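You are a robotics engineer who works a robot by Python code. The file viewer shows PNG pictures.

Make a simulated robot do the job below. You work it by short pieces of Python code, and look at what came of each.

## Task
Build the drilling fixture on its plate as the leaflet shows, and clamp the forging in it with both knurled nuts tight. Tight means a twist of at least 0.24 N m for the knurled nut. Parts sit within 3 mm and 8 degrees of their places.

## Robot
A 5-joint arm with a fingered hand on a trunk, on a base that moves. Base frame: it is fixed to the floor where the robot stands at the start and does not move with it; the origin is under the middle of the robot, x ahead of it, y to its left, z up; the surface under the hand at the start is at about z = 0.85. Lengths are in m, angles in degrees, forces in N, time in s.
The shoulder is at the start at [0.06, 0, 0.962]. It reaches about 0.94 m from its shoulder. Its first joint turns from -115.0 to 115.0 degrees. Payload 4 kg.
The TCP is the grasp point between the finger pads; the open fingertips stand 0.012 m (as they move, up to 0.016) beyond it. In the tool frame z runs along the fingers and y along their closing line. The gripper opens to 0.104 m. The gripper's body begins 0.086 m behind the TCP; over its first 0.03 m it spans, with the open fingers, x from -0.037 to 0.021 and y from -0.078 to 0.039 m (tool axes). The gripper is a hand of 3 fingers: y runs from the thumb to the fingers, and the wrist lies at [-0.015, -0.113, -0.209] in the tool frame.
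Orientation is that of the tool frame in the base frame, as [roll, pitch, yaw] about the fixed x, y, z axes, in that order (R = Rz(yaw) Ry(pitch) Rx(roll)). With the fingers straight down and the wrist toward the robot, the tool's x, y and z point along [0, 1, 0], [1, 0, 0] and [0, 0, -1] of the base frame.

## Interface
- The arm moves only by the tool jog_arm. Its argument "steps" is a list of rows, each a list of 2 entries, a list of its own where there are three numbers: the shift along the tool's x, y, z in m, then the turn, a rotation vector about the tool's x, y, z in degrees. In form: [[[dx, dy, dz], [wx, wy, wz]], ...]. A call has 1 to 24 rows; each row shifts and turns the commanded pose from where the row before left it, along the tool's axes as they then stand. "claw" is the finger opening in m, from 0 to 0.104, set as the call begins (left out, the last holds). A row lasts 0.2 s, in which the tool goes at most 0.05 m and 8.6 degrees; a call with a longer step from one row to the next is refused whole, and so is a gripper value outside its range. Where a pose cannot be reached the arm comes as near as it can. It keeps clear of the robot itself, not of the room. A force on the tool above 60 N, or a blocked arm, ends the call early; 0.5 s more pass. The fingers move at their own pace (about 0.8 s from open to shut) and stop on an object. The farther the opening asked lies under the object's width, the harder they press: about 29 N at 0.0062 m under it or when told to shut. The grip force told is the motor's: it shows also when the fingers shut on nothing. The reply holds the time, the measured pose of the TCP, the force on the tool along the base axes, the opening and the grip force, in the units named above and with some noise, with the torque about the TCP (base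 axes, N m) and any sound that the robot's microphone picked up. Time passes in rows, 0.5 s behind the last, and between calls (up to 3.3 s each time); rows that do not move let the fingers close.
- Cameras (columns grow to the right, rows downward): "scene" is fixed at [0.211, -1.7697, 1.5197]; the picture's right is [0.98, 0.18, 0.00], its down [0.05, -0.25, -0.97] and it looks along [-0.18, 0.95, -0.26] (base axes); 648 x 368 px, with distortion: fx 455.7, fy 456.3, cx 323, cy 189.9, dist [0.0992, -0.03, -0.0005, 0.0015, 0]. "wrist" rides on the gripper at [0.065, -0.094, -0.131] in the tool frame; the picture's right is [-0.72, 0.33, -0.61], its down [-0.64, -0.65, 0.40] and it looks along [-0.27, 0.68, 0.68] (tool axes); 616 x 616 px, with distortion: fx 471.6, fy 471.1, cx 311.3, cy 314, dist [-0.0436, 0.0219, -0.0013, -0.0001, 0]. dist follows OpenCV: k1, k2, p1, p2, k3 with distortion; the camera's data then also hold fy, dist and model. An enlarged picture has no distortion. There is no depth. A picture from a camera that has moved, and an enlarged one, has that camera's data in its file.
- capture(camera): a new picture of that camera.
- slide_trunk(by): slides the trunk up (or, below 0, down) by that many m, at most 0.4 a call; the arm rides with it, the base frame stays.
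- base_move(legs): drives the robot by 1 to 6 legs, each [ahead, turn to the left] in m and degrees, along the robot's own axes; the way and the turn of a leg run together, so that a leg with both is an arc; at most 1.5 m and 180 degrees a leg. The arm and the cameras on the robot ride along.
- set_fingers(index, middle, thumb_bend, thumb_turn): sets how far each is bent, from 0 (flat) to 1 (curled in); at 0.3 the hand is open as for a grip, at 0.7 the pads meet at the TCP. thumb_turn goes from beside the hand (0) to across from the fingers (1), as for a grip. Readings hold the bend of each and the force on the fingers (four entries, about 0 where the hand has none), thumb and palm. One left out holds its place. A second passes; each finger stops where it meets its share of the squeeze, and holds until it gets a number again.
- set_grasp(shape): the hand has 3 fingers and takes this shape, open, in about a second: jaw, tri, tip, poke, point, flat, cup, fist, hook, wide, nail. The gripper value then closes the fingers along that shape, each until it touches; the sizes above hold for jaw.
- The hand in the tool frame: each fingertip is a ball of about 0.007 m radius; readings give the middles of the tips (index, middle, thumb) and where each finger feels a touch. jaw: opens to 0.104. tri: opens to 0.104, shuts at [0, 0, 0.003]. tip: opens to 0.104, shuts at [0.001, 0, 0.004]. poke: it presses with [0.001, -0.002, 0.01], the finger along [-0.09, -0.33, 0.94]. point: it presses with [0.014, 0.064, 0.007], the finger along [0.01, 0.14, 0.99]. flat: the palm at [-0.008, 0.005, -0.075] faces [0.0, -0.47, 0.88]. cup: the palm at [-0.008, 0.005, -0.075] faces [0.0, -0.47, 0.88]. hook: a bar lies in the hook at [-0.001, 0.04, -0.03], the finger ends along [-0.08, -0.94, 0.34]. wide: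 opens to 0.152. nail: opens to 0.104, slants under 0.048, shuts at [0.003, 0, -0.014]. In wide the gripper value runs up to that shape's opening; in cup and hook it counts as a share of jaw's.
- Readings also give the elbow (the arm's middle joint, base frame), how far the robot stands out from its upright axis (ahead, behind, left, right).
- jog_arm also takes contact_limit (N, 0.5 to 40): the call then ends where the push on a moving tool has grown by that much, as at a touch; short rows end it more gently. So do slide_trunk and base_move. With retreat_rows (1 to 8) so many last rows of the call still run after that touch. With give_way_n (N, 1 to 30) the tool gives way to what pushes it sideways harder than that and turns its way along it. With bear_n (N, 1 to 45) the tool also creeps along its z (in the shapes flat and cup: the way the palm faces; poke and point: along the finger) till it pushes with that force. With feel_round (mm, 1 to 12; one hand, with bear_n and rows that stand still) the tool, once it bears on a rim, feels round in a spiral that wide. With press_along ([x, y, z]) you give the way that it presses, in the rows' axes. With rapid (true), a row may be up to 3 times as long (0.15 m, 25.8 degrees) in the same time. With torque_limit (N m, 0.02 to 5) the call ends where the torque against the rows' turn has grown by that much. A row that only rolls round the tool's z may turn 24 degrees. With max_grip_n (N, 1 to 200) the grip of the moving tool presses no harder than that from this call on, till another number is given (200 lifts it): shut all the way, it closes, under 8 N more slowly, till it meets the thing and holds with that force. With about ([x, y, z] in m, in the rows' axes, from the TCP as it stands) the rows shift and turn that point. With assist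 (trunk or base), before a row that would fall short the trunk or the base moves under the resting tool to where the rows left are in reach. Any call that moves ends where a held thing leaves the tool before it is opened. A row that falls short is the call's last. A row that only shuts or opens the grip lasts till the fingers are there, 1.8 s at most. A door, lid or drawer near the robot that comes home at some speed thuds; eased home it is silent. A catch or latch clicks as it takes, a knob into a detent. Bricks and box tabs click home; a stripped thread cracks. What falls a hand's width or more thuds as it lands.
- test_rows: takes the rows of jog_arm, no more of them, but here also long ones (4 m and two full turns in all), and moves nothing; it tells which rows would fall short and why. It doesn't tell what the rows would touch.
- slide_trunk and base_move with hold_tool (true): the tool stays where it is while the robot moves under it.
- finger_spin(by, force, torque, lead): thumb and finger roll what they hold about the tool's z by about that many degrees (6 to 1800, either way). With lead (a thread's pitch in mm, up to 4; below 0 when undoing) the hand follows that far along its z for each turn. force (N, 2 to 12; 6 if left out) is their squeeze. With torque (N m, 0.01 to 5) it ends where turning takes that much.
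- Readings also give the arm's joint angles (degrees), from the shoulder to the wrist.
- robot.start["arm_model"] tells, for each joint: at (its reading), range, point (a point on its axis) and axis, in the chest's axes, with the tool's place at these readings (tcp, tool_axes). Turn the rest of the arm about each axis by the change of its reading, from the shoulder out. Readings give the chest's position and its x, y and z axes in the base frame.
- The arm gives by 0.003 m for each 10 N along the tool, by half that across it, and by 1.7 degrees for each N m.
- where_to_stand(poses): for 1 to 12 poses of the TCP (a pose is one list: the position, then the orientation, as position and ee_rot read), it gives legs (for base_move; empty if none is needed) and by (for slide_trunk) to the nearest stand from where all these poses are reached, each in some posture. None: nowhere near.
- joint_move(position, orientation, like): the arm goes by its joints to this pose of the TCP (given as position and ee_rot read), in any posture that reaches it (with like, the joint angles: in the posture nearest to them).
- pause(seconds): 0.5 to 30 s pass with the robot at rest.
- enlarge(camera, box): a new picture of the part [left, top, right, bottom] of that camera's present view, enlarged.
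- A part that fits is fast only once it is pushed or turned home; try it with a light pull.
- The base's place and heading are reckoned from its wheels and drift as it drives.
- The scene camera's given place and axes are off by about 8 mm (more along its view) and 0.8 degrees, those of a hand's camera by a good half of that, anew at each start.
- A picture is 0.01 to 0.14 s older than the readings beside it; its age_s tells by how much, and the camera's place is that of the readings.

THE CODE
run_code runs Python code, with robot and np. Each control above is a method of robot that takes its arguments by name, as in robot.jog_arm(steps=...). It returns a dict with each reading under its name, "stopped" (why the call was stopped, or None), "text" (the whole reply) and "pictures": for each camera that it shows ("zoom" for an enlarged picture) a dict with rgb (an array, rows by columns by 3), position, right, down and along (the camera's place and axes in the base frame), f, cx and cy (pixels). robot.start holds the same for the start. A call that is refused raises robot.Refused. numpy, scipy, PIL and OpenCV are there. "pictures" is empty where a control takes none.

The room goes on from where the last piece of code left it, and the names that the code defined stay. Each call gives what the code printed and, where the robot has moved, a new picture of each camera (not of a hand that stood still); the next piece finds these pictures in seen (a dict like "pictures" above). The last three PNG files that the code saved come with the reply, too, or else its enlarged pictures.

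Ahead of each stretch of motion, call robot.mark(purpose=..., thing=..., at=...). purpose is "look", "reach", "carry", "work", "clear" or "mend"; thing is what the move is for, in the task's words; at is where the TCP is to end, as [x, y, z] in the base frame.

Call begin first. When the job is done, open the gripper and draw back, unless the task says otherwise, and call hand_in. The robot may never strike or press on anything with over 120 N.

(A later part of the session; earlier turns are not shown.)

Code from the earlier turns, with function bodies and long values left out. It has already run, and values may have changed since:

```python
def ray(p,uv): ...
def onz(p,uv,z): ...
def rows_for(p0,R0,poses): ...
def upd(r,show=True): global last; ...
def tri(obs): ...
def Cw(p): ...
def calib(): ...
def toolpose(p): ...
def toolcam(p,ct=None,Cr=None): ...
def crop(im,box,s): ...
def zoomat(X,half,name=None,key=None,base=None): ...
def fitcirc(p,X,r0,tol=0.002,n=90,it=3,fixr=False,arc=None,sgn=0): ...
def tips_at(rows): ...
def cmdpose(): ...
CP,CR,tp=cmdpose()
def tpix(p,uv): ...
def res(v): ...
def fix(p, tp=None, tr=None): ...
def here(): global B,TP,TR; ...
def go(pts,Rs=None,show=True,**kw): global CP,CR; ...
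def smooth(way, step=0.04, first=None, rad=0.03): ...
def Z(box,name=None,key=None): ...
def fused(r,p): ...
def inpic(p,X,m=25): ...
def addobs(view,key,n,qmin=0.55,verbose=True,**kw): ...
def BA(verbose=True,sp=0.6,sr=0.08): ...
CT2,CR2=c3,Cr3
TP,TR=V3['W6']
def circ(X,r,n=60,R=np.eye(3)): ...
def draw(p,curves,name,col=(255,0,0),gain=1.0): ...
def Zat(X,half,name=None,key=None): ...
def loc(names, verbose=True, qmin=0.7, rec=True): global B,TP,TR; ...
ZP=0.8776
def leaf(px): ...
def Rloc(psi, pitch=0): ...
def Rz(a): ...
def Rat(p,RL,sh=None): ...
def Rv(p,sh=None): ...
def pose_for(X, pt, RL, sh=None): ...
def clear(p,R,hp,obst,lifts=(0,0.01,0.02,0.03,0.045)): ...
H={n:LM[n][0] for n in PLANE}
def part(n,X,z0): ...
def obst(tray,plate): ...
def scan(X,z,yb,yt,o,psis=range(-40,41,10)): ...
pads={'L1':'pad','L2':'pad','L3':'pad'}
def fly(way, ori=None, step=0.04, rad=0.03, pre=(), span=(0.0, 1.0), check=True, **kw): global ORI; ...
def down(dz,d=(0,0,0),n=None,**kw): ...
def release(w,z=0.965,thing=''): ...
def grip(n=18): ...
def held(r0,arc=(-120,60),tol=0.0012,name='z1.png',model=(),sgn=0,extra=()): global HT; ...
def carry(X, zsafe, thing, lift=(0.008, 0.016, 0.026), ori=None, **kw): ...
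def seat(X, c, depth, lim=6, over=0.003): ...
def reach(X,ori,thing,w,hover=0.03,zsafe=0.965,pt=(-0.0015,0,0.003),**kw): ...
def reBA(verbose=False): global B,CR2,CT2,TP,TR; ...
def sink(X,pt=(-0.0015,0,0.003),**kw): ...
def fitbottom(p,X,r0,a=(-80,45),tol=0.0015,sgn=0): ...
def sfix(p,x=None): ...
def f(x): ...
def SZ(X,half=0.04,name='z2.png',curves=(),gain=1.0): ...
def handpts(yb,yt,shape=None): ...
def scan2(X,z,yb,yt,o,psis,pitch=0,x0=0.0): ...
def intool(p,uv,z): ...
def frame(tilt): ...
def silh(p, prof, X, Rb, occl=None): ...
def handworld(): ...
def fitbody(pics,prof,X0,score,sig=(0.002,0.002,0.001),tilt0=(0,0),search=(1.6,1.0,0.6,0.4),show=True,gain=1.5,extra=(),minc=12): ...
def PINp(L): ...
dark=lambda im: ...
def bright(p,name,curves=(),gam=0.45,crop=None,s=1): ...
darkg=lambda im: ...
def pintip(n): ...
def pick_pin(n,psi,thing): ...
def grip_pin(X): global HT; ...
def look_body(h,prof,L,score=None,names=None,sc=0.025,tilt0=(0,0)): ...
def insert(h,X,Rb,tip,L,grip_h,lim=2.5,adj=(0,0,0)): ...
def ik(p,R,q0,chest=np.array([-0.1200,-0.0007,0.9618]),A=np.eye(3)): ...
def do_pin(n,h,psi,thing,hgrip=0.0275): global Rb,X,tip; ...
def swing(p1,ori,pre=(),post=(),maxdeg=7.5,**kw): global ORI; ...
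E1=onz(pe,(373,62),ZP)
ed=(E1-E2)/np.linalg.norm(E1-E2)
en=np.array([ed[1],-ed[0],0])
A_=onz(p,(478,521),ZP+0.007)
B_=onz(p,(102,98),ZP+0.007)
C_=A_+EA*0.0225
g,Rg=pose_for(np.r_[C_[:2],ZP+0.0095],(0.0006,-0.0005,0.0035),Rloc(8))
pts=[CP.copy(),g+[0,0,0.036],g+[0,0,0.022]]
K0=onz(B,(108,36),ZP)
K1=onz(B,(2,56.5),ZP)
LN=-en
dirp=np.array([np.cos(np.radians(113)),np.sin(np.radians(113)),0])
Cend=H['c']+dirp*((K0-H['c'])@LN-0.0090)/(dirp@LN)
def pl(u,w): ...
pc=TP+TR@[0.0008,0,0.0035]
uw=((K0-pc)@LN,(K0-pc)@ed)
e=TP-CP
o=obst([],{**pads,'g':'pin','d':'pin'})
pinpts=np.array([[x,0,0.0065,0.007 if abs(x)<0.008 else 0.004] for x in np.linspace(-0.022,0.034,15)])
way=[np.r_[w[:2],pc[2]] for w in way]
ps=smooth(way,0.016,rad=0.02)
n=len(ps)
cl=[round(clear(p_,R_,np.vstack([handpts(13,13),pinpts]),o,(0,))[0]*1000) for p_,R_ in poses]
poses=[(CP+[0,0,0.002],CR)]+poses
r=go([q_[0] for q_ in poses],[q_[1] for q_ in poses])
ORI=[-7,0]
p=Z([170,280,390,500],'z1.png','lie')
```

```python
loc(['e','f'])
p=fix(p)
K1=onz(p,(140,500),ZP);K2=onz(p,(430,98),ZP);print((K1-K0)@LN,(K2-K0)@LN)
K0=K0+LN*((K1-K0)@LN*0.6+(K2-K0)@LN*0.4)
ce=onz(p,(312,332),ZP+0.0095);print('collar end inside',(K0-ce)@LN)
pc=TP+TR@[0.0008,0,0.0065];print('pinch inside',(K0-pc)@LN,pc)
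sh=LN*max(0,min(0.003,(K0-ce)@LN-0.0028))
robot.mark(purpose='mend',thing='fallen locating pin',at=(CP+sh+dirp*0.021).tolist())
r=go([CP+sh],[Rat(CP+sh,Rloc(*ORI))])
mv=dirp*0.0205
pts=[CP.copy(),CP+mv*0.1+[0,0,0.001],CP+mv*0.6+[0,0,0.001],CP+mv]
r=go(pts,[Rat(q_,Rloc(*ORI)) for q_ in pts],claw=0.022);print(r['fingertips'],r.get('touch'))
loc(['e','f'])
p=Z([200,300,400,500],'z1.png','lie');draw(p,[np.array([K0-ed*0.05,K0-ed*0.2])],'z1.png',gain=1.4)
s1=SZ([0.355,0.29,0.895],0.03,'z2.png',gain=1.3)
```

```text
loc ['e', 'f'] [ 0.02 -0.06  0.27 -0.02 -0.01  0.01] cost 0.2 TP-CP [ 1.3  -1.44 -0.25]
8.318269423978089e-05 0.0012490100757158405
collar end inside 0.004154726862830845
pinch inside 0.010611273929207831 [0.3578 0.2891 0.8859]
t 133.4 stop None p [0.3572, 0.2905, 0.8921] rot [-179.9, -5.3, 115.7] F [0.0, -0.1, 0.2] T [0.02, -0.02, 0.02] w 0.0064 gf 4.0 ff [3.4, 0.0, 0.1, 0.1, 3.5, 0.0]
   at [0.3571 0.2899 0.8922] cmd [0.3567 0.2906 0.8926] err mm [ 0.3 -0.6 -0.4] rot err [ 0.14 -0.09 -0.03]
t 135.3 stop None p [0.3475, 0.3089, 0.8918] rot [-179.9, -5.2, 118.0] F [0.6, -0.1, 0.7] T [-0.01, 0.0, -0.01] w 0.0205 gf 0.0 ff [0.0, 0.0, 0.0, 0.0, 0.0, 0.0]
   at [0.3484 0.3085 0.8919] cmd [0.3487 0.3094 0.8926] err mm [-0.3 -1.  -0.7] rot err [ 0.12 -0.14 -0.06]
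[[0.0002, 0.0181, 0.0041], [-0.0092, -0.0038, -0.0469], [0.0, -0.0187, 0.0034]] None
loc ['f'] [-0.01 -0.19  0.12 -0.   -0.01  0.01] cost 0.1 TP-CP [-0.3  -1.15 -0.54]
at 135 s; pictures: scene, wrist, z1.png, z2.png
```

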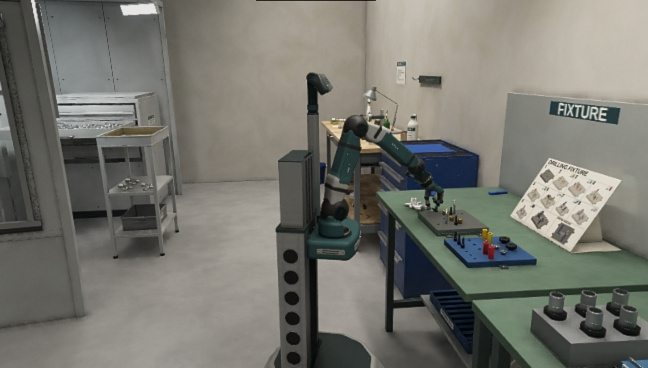

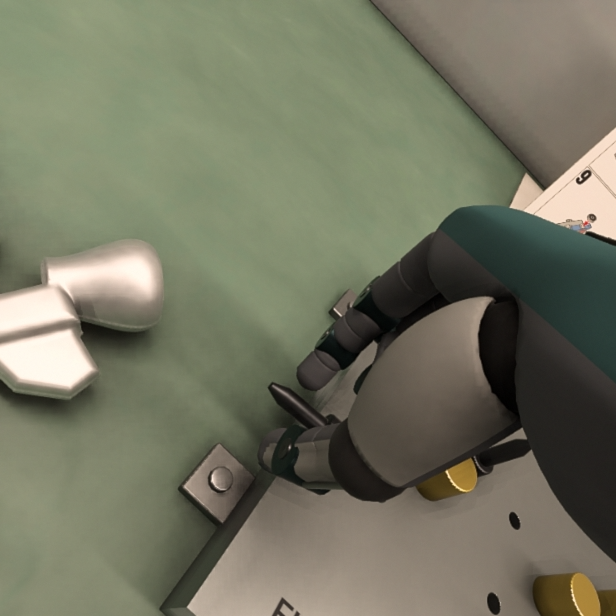

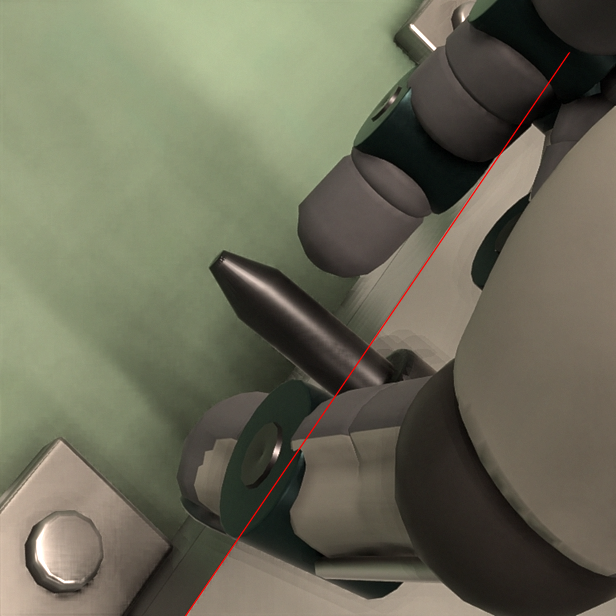

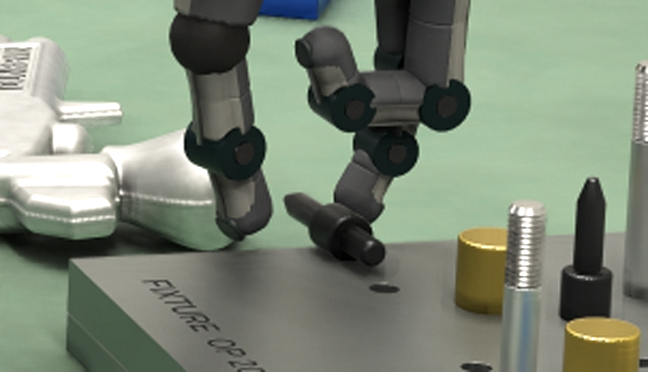

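```python
B_=onz(p,(217,260),ZP+0.007);M_=onz(p,(352,376),ZP+0.007);print(B_,tri([(p,(217,260)),(s1,(289,199))]),onz(s1,(373,252),ZP+0.007))
EA=(B_-M_)/np.linalg.norm(B_-M_);A_=B_-EA*0.0553;print(A_,np.degrees(np.arctan2(EA[1],EA[0])),'tool az',np.degrees(np.arctan2(TR[1,1],TR[0,1])))
G_=A_+EA*0.0425;print('beyond edge',(G_-K0)@LN)
r=sink(G_,pt=(0.0005,-0.0004,0.0035))
loc(['e','f'])
p=Z([200,300,400,500],'z1.png','lie');draw(p,[np.array([A_,B_])],'z1.png',gain=1.4)
print('G in tool',TR.T@(G_-TP),'ball h',(TP+TR@[0,0,0.0035])[2]-ZP,r['fingertips'])
s1=SZ([0.355,0.29,0.895],0.03,'z2.png',gain=1.3)
```

```text
[0.3448 0.3221 0.8846] (array([0.3452, 0.3222, 0.8843]), [0.00012930567481653403, 0.0001293056748164965]) [0.3662 0.2724 0.8846]
[0.3652 0.2707 0.8846] 111.63307534727578 tool az 28.002138226154393
beyond edge 0.012011709008846507
   sink [ 1.9  1.4 -4. ]
t 135.8 stop None p [0.3519, 0.3108, 0.8864] rot [-179.8, -5.2, 118.0] F [-0.7, -0.4, -0.3] T [-0.01, 0.0, 0.02] w 0.0205 gf 0.0 ff [0.0, 0.1, 0.1, 0.0, 0.1, 0.0]
   at [0.3511 0.3105 0.8873] cmd [0.3506 0.3109 0.8886] err mm [ 0.5 -0.4 -1.3] rot err [ 0.18 -0.12 -0.06]
loc ['f'] [-0.08 -0.03 -0.07  0.    0.    0.  ] cost 0.0 TP-CP [ 0.43 -0.4  -1.37]
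G in tool [ 0.0003 -0.0014  0.0026] ball h 0.006123505321992684 [[0.0002, 0.0181, 0.0041], [-0.0092, -0.0038, -0.0469], [0.0, -0.0187, 0.0034]]
at 136 s; pictures: scene, wrist, z1.png, z2.png
```

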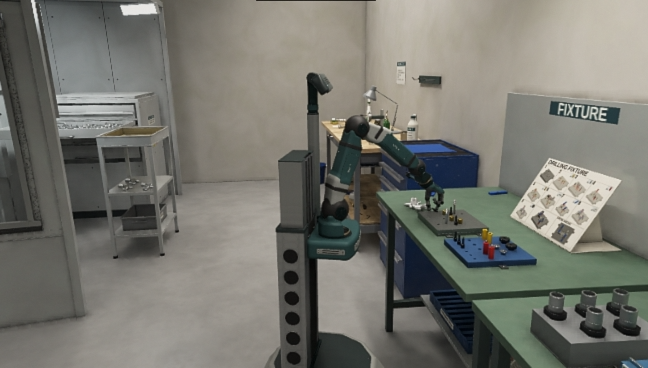

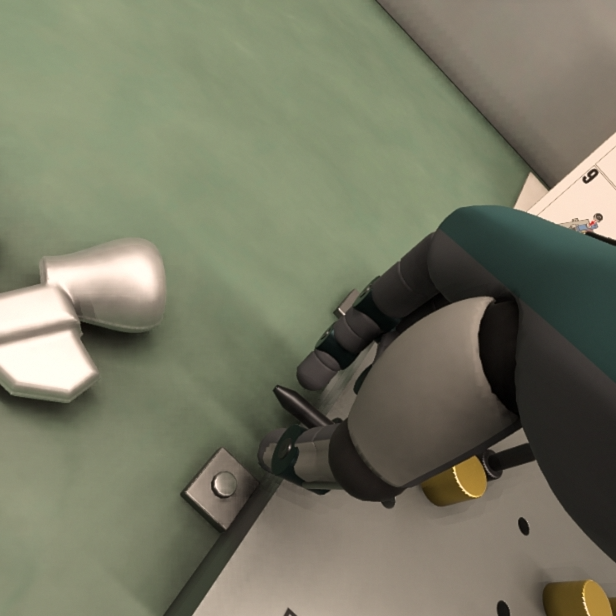

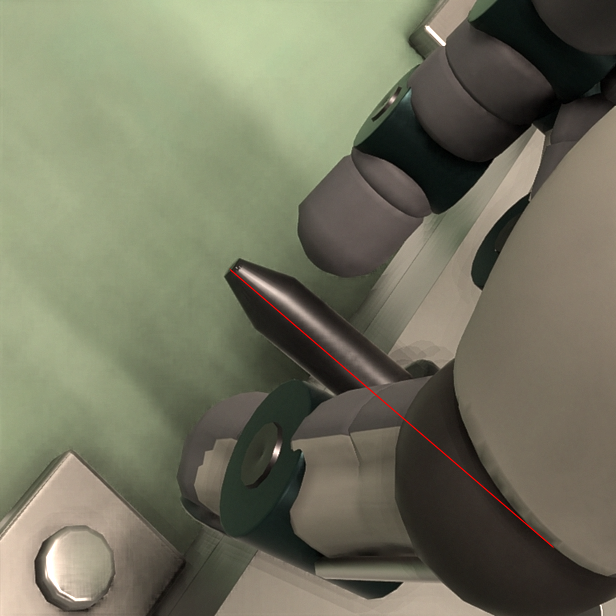

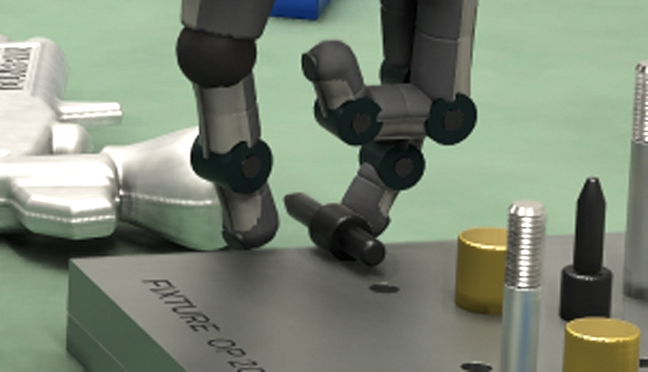

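```python
q_=CP+[0,0,0.0008]+TR[:,1]*[1,1,0]*-0.0006
r=go([q_],[Rat(q_,Rloc(*ORI))])
loc(['e','f'])
p=Z([200,300,400,500],'z1.png','lie');draw(p,[np.array([A_,B_])],'z1.png',gain=1.4)
print('G in tool',TR.T@(G_-TP),'ball h',(TP+TR@[0,0,0.0035])[2]-ZP,r['fingertips'])
```

```text
t 136.3 stop None p [0.3496, 0.3109, 0.8894] rot [-179.9, -5.2, 118.0] F [0.2, 0.4, -0.3] T [-0.03, -0.03, 0.0] w 0.0205 gf 0.0 ff [0.0, 0.1, 0.0, 0.0, 0.0, 0.0]
   at [0.3497 0.3096 0.8887] cmd [0.3501 0.3106 0.8894] err mm [-0.4 -1.  -0.6] rot err [ 0.13 -0.12 -0.05]
loc ['f'] [ 0.03 -0.1   0.12 -0.   -0.01  0.  ] cost 0.0 TP-CP [-0.36 -1.12 -0.52]
G in tool [0.0004 0.0003 0.0043] ball h 0.0077692973212053484 [[0.0002, 0.0181, 0.0041], [-0.0092, -0.0038, -0.0469], [0.0, -0.0187, 0.0034]]
at 136 s; pictures: scene, wrist, z1.png
```

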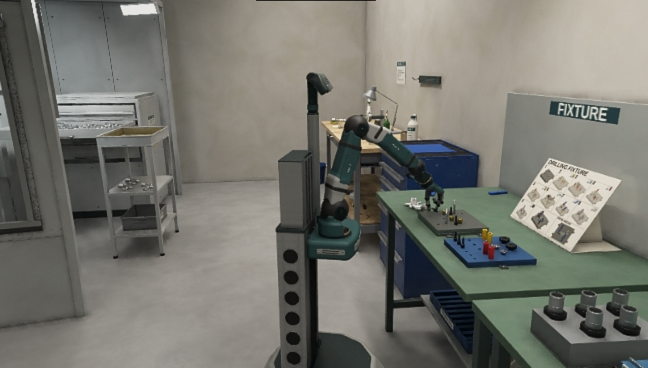

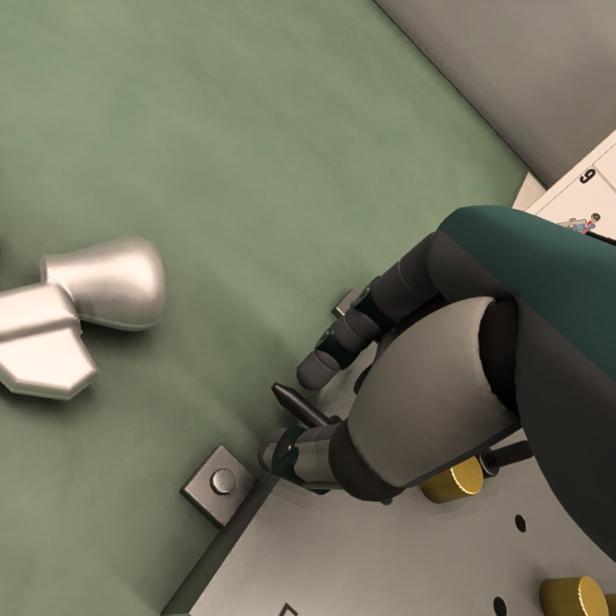

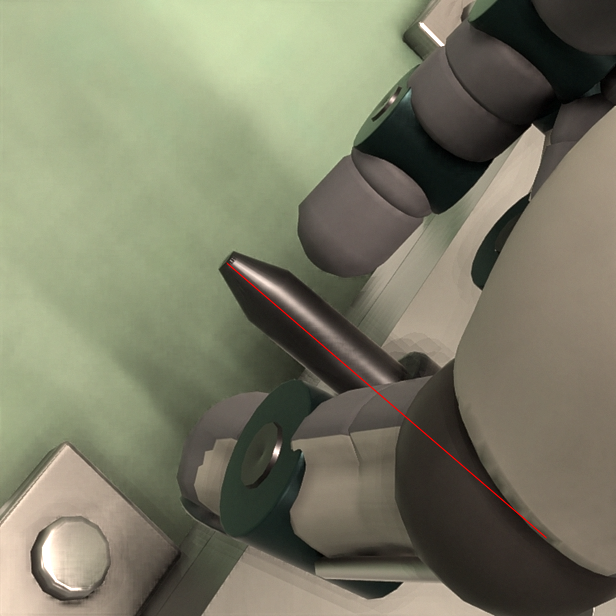

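```python
r=grip(2.5)
loc(['e','f'])
p=Z([200,300,400,500],'z1.png','lie');draw(p,[np.array([A_,B_])],'z1.png',gain=1.4)
s1=SZ([0.355,0.29,0.895],0.03,'z2.png',[np.array([A_,B_])],gain=1.3)
```

```text
t 137.8 stop None p [0.35, 0.3095, 0.8894] rot [-179.9, -5.2, 118.0] F [-0.9, 0.1, -0.3] T [0.03, -0.03, -0.01] w 0.0027 gf 2.7 ff [2.6, 0.0, 0.0, 0.0, 2.6, 0.0]
   at [0.3497 0.3094 0.8895] cmd [0.3501 0.3106 0.8894] err mm [-0.4 -1.2  0.1] rot err [ 0.14 -0.13 -0.04]
   tips [[0.0003, 0.0087, 0.0047], [-0.0093, -0.0045, -0.0514], [0.0003, -0.0099, 0.0035]] touch [[0.0011, 0.004, 0.0037], None, [-0.0004, -0.0042, 0.0031]]
loc ['f'] [ 0.05  0.23 -0.09  0.    0.   -0.01] cost 0.1 TP-CP [-0.33 -0.98  0.03]
at 138 s; pictures: scene, wrist, z1.png, z2.png
```

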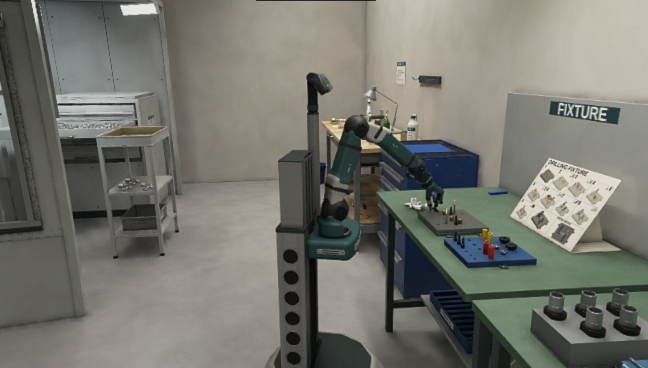

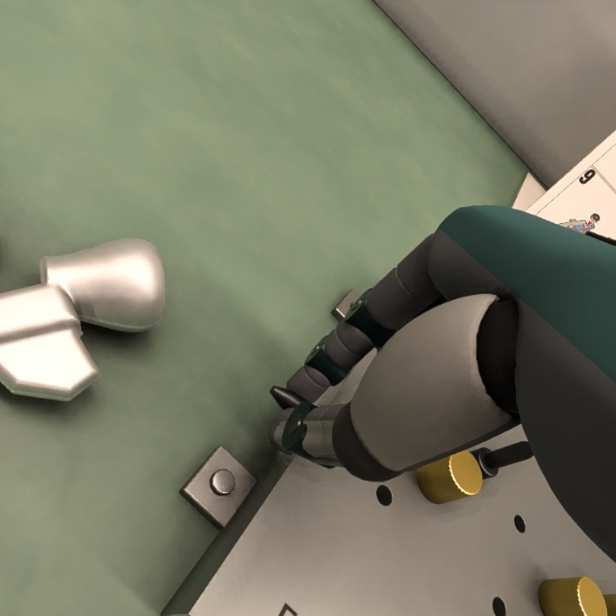

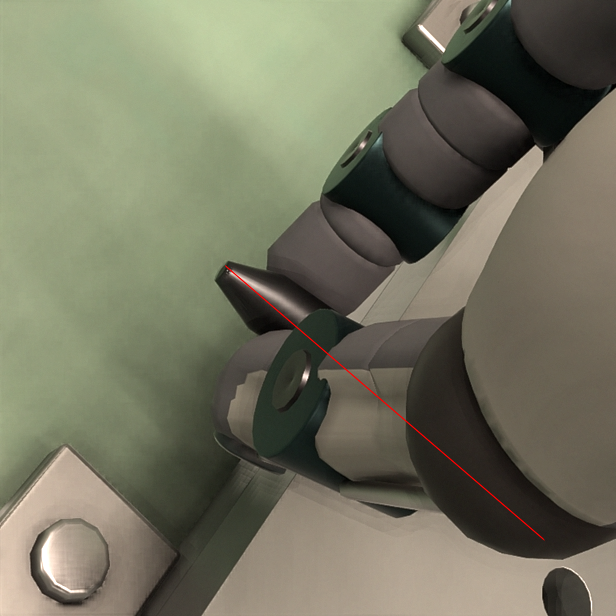

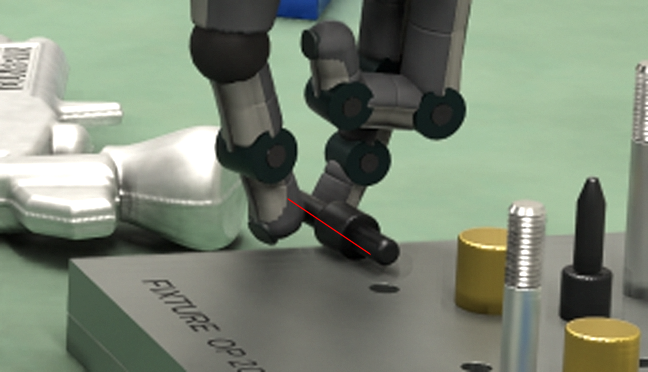

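```python
q=toolcam(p,CT2,CR2);o_,d_=ray(q,(222,270));tt=o_+d_*(-0.0006-o_[1])/d_[1];print('tip in tool',tt)
PT=np.array([0.0004,-0.0006,0.0038]);LP=0.0425
def ladder(th,psi,E):
    # pose for elevation th; E=(along lean, height) of the shank end from the hole's middle
    RL=Rloc(psi);p_=H['c']+[0,0.02,0.03]
    for i in range(5):
        R_=Rat(p_,RL);y=R_[:,1];h=np.array([-y[1],y[0],0]);h/=np.linalg.norm(h);t=np.radians(th)
        X=H['c']+h*(E[0]+LP*np.cos(t))+[0,0,E[1]+LP*np.sin(t)];p_=X-R_@PT
    return p_,Rat(p_,RL)
e=(TP-CP)*[0.5,1,0]
st=[(8,-7,(0.011,0.0045)),(17,-10,(0.009,0.0036)),(27,-14,(0.007,0.0032)),(36,-18,(0.0055,0.0028)),(44,-21,(0.0045,0.0024))]
poses=[(CP+[0,0,0.003],CR)]+[(a-e,b) for a,b in [ladder(*s) for s in st]]
print([np.round((a-CP)*1000,1) for a,b in poses])
robot.mark(purpose='mend',thing='fallen locating pin',at=poses[-1][0].tolist())
r=go([a for a,b in poses],[Rat(a,Rloc(ps)) for (a,b),ps in zip(poses,[-7]+[s[1] for s in st])]);ORI=[-21,0];print(r['fingertips'],r.get('touch'))
loc(['e','f'])
p=Z([220,320,400,500],'z1.png','lie');bright(p,'z1.png',[circ(H['c'],0.00425)],gam=0.6)
s1=SZ([0.365,0.27,0.897],0.025,'z2.png',gain=1.3)
```

```text
tip in tool [ 0.0137 -0.0006  0.004 ]
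[array([0., 0., 3.]), array([-4.8, -2.2,  2.3]), array([-0.3, -4.1,  7.9]), array([ 5.3, -7.3, 14.3]), array([ 10.2, -11.2,  19.5]), array([ 13.6, -15.6,  23.6])]
t 139.5 stop None p [0.3632, 0.2952, 0.9142] rot [180.0, -16.8, 100.7] F [0.1, -0.1, 0.2] T [-0.01, -0.01, 0.01] w 0.0037 gf 2.3 ff [2.4, 0.0, 0.1, 0.1, 2.3, 0.0]
   at [0.3639 0.2946 0.9136] cmd [0.3637 0.295  0.913 ] err mm [ 0.2 -0.4  0.6] rot err [ 0.01 -0.07  0.02]
[[0.0009, 0.0094, 0.0043], [-0.0093, -0.0045, -0.0514], [0.0009, -0.0107, 0.003]] [[0.0011, 0.0041, 0.0036], None, [0.0013, -0.0034, 0.0031]]
loc ['e', 'f'] [ 0.58  0.26 -0.09 -0.01  0.   -0.  ] cost 0.6 TP-CP [ 0.77 -0.11  0.54]
at 140 s; pictures: scene, wrist, z1.png, z2.png
```

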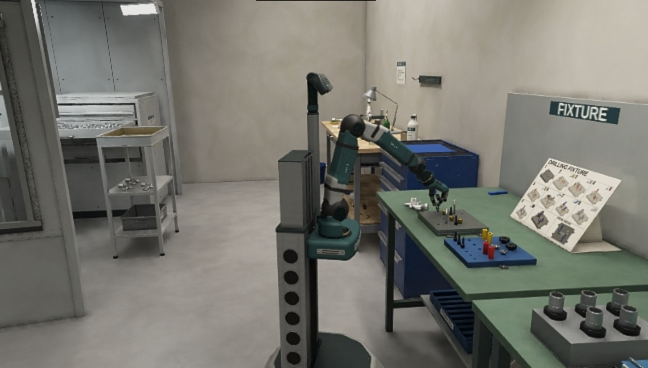

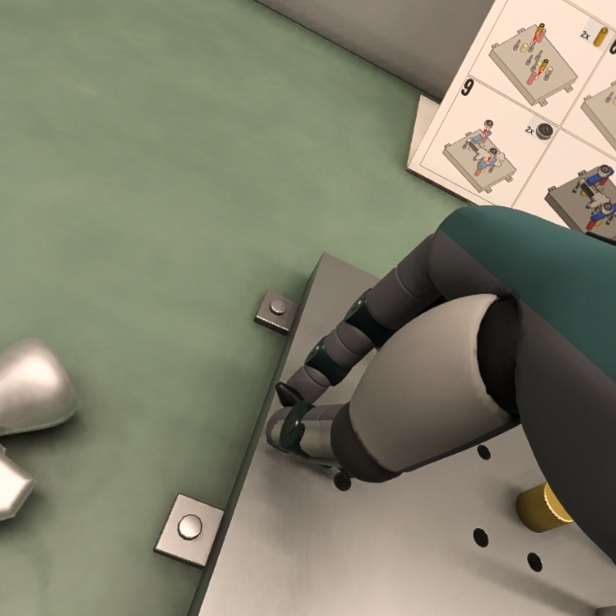

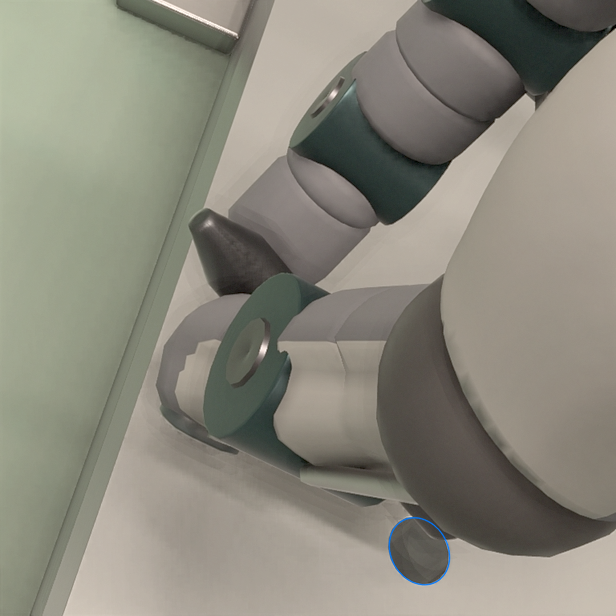

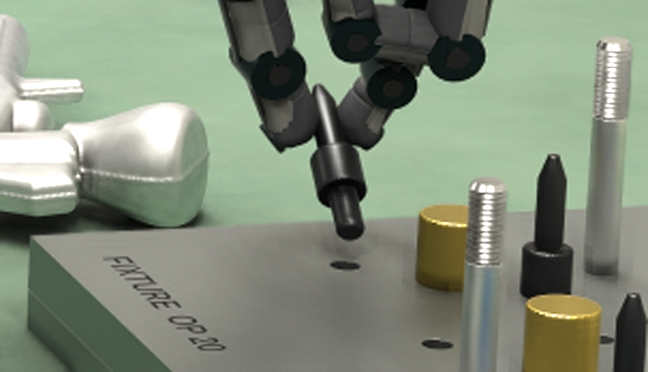

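```python
def pinaxis(p,s1,tw,ts,es):
    tip,e=tri([(p,tw),(s1,ts)])
    o_,d_=ray(s1,es);b=(o_-tip)@d_;disc=b*b-((o_-tip)@(o_-tip)-0.0553**2)
    E=[o_+d_*(-b+s*np.sqrt(disc)) for s in (-1,1)][0]
    u=(tip-E)/0.0553;pc=TP+TR@[0.0005,-0.0005,0.0037];s=(pc-E)@u;off=TR.T@(E+u*s-pc)
    print('tip',tip,np.round(np.array(e)*1000,2),'end-hole',np.round((E-H['c'])*1000,1),'elev',round(np.degrees(np.arcsin(u[2])),1),'az',round(np.degrees(np.arctan2(u[1],u[0])),1),'pinch at',round(s*1000,1),'offset tool',np.round(off*1000,2))
    return E,u,s
E_,u_,s_p=pinaxis(p,s1,(203,217),(319,87),(350,229))
```

```text
tip [0.3627 0.3075 0.9166] [0.04 0.04] end-hole [ 0.7 -0.4 11. ] elev 30.5 az 98.5 pinch at 42.3 offset tool [0.01 0.74 0.15]
at 140 s; pictures: none, as the robot has not moved
```

```python
e=(TP-CP)*[0.7,0.7,0.5]
st=[(47,-23,(0.005,0.0024)),(51,-25.5,(0.005,0.0022)),(55,-28,(0.005,0.002))]
poses=[(a-e,b) for a,b in [ladder(*s) for s in st]]
print([np.round((a-CP)*1000,1) for a,b in poses])
r=go([a for a,b in poses],[Rat(a,Rloc(s[1])) for (a,b),s in zip(poses,st)],max_grip_n=1.4);ORI=[-28,0];print(r['fingertips'],r.get('touch'))
loc(['e','f'])
p=Z([220,320,400,500],'z1.png','lie');bright(p,'z1.png',[circ(H['c'],0.00425)],gam=0.6)
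s1=SZ([0.365,0.27,0.897],0.025,'z2.png',gain=1.3)
```

```text
[array([ 0.8, -1.9,  1.2]), array([ 2.7, -4.1,  2.9]), array([ 4.3, -6.5,  4.4])]
t 140.5 stop None p [0.3662, 0.2888, 0.9175] rot [179.8, -23.5, 92.5] F [0.5, 0.5, -0.6] T [0.02, 0.01, 0.02] w 0.0056 gf 1.2 ff [1.7, 0.1, 0.1, 0.1, 1.7, 0.0]
   at [0.3669 0.2879 0.9172] cmd [0.368  0.2884 0.9174] err mm [-1.1 -0.5 -0.2] rot err [-0.15 -0.   -0.13]
[[0.0009, 0.0094, 0.0043], [-0.009, -0.0036, -0.0511], [0.0009, -0.0109, 0.0029]] [[0.0004, 0.0028, 0.0038], None, [0.0007, -0.0047, 0.0028]]
  skip f 4.25 0.26
loc ['e'] [ 0.3  -0.14  0.26 -0.   -0.01 -0.01] cost 0.3 TP-CP [-0.79 -0.68  0.05]
at 141 s; pictures: scene, wrist, z1.png, z2.png
```

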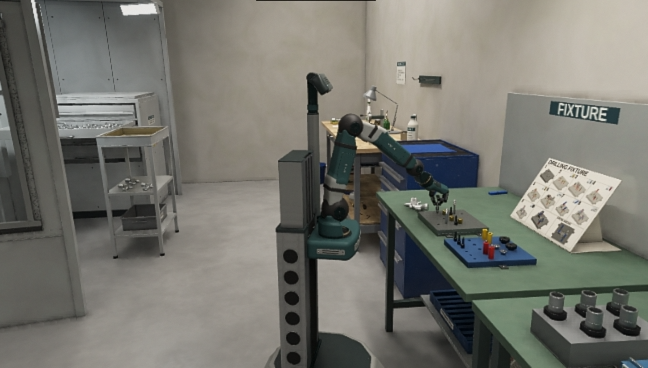

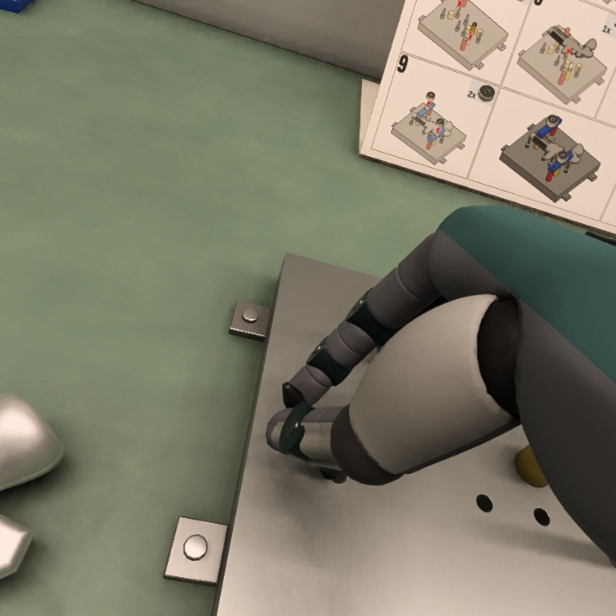

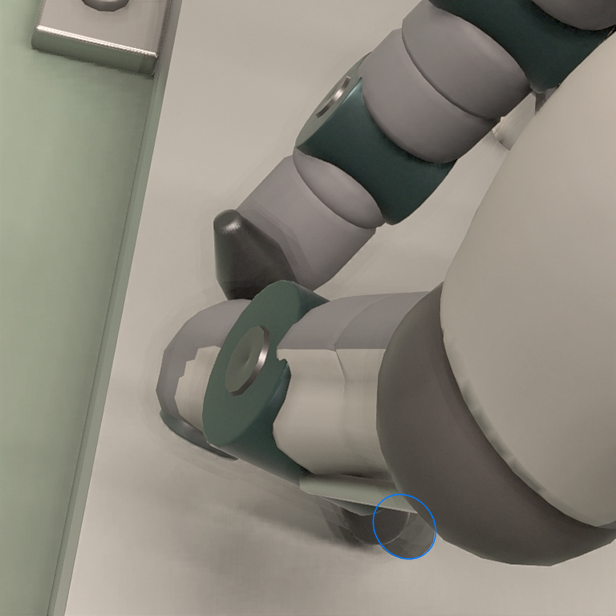

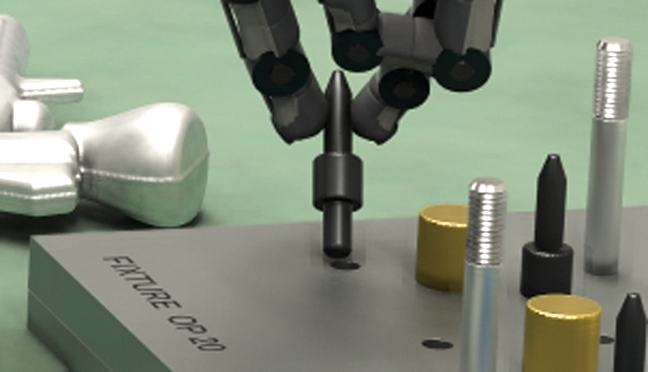

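```python
E_,u_,s_p=pinaxis(p,s1,(227,219),(337,73),(338,249.5))
def ring(X,u,r):
    a=np.cross(u,[1,0,0]);a/=np.linalg.norm(a);return circ(X,r,R=np.array([a,np.cross(u,a),u]).T)
cv=[circ(H['c'],0.00425),ring(E_+u_*0.0008,u_,0.004),ring(E_+u_*0.0155,u_,0.007)]
p=Z([285,425,389,529]);bright(p,'z1.png',cv,gam=0.5)
bright(s1,'z2.png',cv,gam=0.6,crop=(260,50,420,290),s=3)
```

```text
tip [0.367  0.2975 0.924 ] [0.21 0.21] end-hole [-2.3  0.9  4.3] elev 49.6 az 89.7 pinch at 42.8 offset tool [-0.14  0.28 -0.26]
at 141 s; pictures: z1.png, z2.png
```

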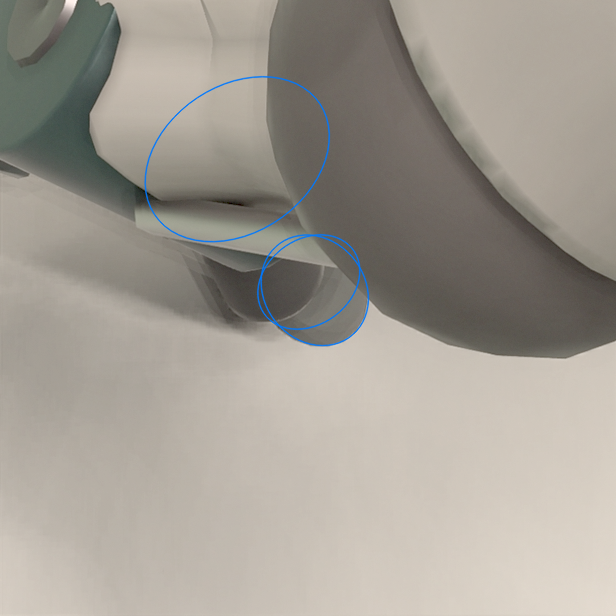

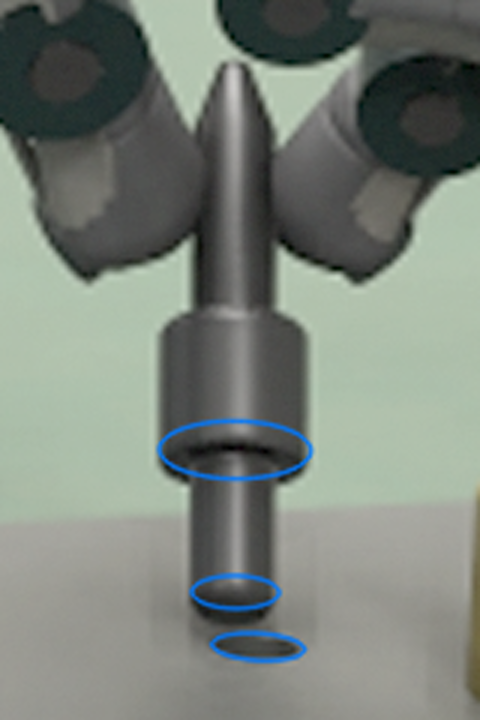

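```python
E1_,e=tri([(p,(272,272)),(s1,(338,251.7))]);tip=np.array([0.367,0.2975,0.924]);u_=(tip-E1_)/np.linalg.norm(tip-E1_);E_=E1_-u_*0.0008
pc=TP+TR@[0.0005,-0.0005,0.0037];s_p=(pc-E_)@u_
print((E_-H['c'])*1000,e,np.linalg.norm(tip-E_),np.degrees(np.arcsin(u_[2])),np.degrees(np.arctan2(u_[1],u_[0])),s_p,TR.T@(E_+u_*s_p-pc)*1000)
cv=[circ(H['c'],0.00425),ring(E_+u_*0.0008,u_,0.004),ring(E_+u_*0.0155,u_,0.007)]
bright(p,'z1.png',cv,gam=0.5)
bright(s1,'z2.png',cv,gam=0.6,crop=(260,50,420,290),s=3)
o=obst([],{**pads,'g':'pin','d':'pin'})
for s in [(60,-28,(0,0)),(70,-28,(0,-.0015)),(80,-25,(0,-.003)),(88,-20,(0,-.006)),(90,-20,(0,-.014)),(90,-28,(0,-.014))]:
    print(s,clear(*ladder(*s),handpts(13,13),o,(0,0.01,0.02)))
```

```text
[-1.9142  3.3353  2.1265] [9.268539376702414e-05, 9.268539376711716e-05] 0.055471123625541525 53.07570464480578 90.30050380114852 0.0429662291445382 [0.1932 0.3876 0.3616]
(60, -28, (0, 0)) (np.float64(0.014006705048341684), 'st2')
(70, -28, (0, -0.0015)) (np.float64(0.012923021989133384), 'st2')
(80, -25, (0, -0.003)) (np.float64(0.013188865874713582), 'st2')
(88, -20, (0, -0.006)) (np.float64(0.010468265835154774), 'padL3')
(90, -20, (0, -0.014)) (np.float64(0.0043258007301306915), 'padL3')
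(90, -28, (0, -0.014)) (np.float64(0.003100067252402831), 'padL3')
at 141 s; pictures: z1.png, z2.png
```

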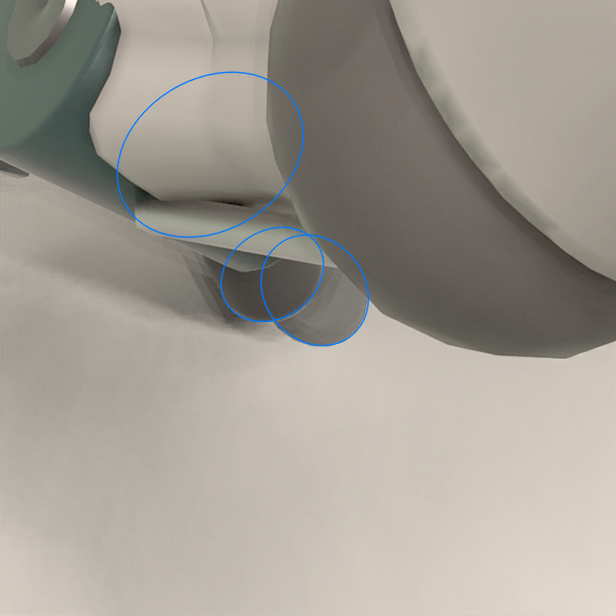

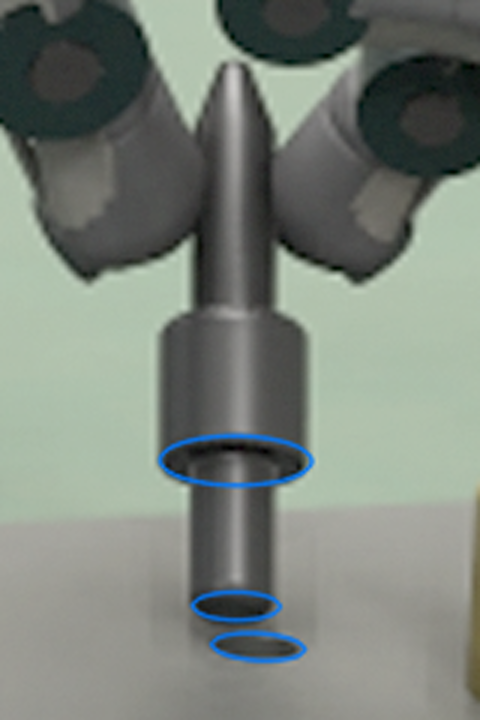

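```python
PT=TR.T@(E_+u_*s_p-TP);LP=s_p;ut=TR.T@u_;kk=-ut[1]/ut[2];print(PT,ut,kk)
NT=np.array([0,1,kk]);NT/=np.linalg.norm(NT)
def ladder(th,psi,E,pitch=0):
    RL=Rloc(psi,pitch);p_=H['c']+[0,0.02,0.03]
    for i in range(5):
        R_=Rat(p_,RL);n=R_@NT;h=np.array([-n[1],n[0],0]);h/=np.linalg.norm(h);v=np.cross(n,h);t=np.radians(th)
        X=H['c']+h*E[0]+[0,0,E[1]]+LP*(h*np.cos(t)+v*np.sin(t));p_=X-R_@PT
    return p_,Rat(p_,RL)
print('check',(ladder(53.1,-28,(0.0033,0.0021))[0]-TP)*1000,'axis slope',np.degrees(np.arcsin((TR@NT)[2])))
e=(TP-CP)*[0.5,0.8,0.5]
st=[(54,-28,(0.0015,0.0014)),(55,-28,(-0.0005,0.0)),(60,-28,(-0.0007,-0.0005)),(65,-28,(-0.0007,-0.0009)),(70,-28,(-0.0006,-0.0014))]
poses=[(a-e,b) for a,b in [ladder(*s) for s in st]]
print([np.round((a-CP)*1000,1) for a,b in poses])
robot.mark(purpose='mend',thing='fallen locating pin',at=poses[-1][0].tolist())
r=go([a for a,b in poses],[Rat(a,Rloc(s[1])) for (a,b),s in zip(poses,st)]);print(r['fingertips'],r.get('touch'))
loc(['e','f','h'])
p=Z([220,320,400,500],'z1.png','lie');bright(p,'z1.png',[circ(H['c'],0.00425)],gam=0.6)
s1=SZ([0.365,0.27,0.897],0.025,'z2.png',gain=1.3)
```

```text
[ 0.0007 -0.0001  0.0041] [ 0.8702  0.0253 -0.4921] 0.05143814768677272
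check [ 1.9258 -0.0059 -0.0545] axis slope -2.500011253315792
[array([ 1.8, -2.5, -0.3]), array([ 2.1, -5.1, -1.3]), array([ 2.4, -8.4,  0.2]), array([  2.8, -11.8,   1.5]), array([  3. , -15.1,   2.5])]
t 141.9 stop None p [0.3709, 0.2737, 0.9183] rot [179.8, -23.7, 90.8] F [-0.2, -0.2, 0.7] T [-0.02, 0.01, -0.02] w 0.0057 gf 1.2 ff [1.5, 0.0, 0.1, 0.0, 1.5, 0.0]
   at [0.3708 0.2724 0.9187] cmd [0.3711 0.2733 0.9199] err mm [-0.3 -0.9 -1.2] rot err [-0.19  0.09 -0.03]
[[0.0009, 0.0094, 0.0043], [-0.009, -0.0036, -0.0511], [0.0002, -0.0105, 0.0031]] [[0.0017, 0.003, 0.0043], None, [0.0014, -0.0055, 0.003]]
  skip f 4.81 0.29
loc ['e', 'h'] [ 0.12 -0.3   0.34 -0.01 -0.01  0.01] cost 0.3 TP-CP [-0.15 -1.21 -0.85]
at 142 s; pictures: scene, wrist, z1.png, z2.png
```

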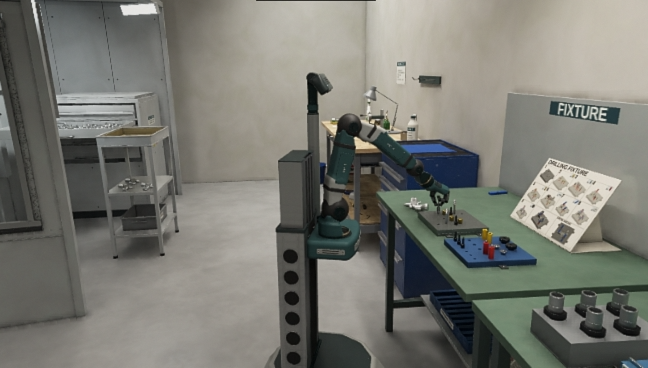

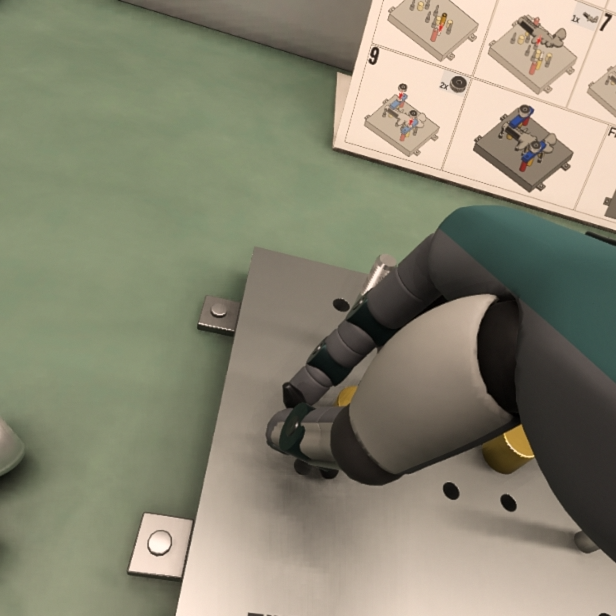

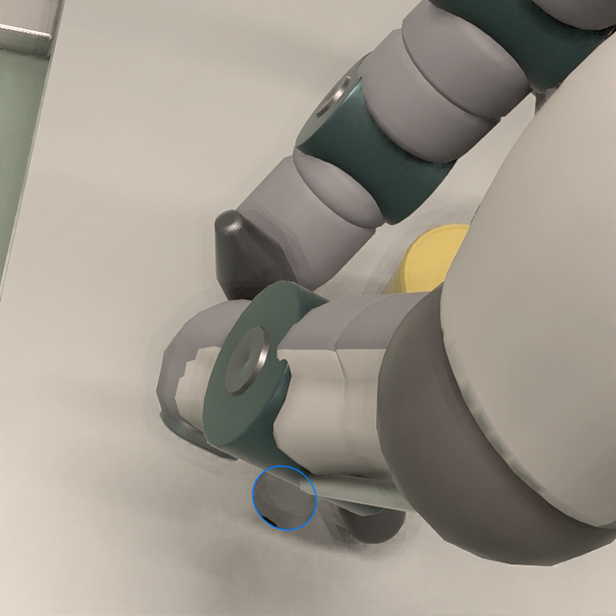

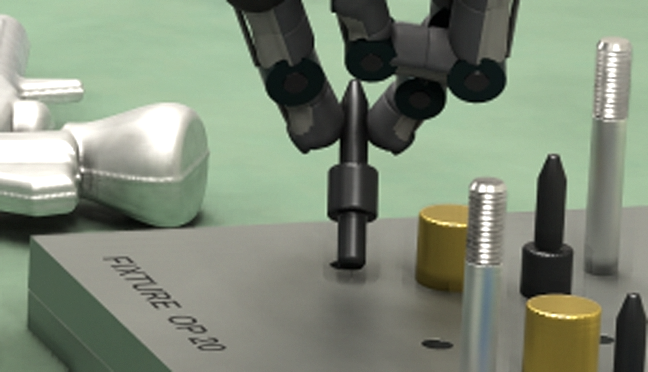

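```python
def tau(psi): return np.degrees(np.arcsin(0.7535*np.tan(np.radians(-psi))))
th0=53.5
for ps in (-35,-40,-42,-44):
    th=th0+tau(ps)-tau(-28);print(ps,round(th,1),clear(*ladder(th,ps,(0,0.002)),handpts(13,13),o,(0,0.01)),clear(*ladder(90,ps,(0,-0.008)),handpts(13,13),o,(0,0.01,0.02,0.03)))
e=(TP-CP)*[0.5,0.7,0.5]
st=[(ps,E) for ps,E in [(-31,(-0.010,0.0052)),(-34,(-0.007,0.005)),(-37,(-0.004,0.0045)),(-40,(-0.002,0.004)),(-42,(-0.0007,0.0035)),(-43,(0,0.003))]]
poses=[(a-e,b) for a,b in [ladder(th0+tau(ps)-tau(-28),ps,E) for ps,E in st]]
print([np.round((a-CP)*1000,1) for a,b in poses])
robot.mark(purpose='mend',thing='fallen locating pin',at=poses[-1][0].tolist())
r=go([a for a,b in poses],[Rat(a,Rloc(s[0])) for (a,b),s in zip(poses,st)],max_grip_n=2.0);ORI=[-43,0];print(r['fingertips'],r.get('touch'))
loc(['e','f','h','b'])
p=Z([220,320,400,500],'z1.png','lie');bright(p,'z1.png',[circ(H['c'],0.00425)],gam=0.6)
s1=SZ([0.365,0.27,0.897],0.025,'z2.png',gain=1.3)
```

```text
-35 61.7 (np.float64(0.012313176775894654), 'st2') (np.float64(0.00670174127161381), 'padL3')
-40 69.1 (np.float64(0.01654340577011381), 'ping') (np.float64(0.006671384265540739), 'padL3')
-42 72.6 (np.float64(0.01701404890354717), 'ping') (np.float64(0.0067212572846358665), 'padL3')
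-44 76.6 (np.float64(0.01636180624520374), 'ping') (np.float64(0.006814978893486437), 'padL3')
[array([ 0. , -0.6,  2.5]), array([ 0.6, -0.2,  3.6]), array([ 1.2, -0.2,  4.3]), array([ 1.5, -1.8,  4.9]), array([ 1.5, -3.2,  5.1]), array([ 1.4, -4. ,  4.9])]
t 143.5 stop None p [0.3702, 0.2683, 0.9244] rot [179.7, -44.7, 74.9] F [-0.2, -0.1, -0.8] T [-0.02, 0.02, 0.01] w 0.0044 gf 1.8 ff [2.1, 0.0, 0.1, 0.1, 2.1, 0.0]
   at [0.3711 0.2685 0.9246] cmd [0.3725 0.2692 0.9247] err mm [-1.4 -0.7 -0.1] rot err [-0.1   0.09 -0.14]
[[0.0009, 0.0094, 0.0043], [-0.009, -0.0036, -0.0511], [0.0002, -0.0105, 0.0031]] [[0.001, 0.0028, 0.0041], None, [-0.0001, -0.0046, 0.0033]]
  skip e 5.05 0.34
  skip f 3.3 0.32
  skip h 2.94 0.3
  skip b 5.17 0.66
no landmarks
at 143 s; pictures: scene, wrist, z1.png, z2.png
```

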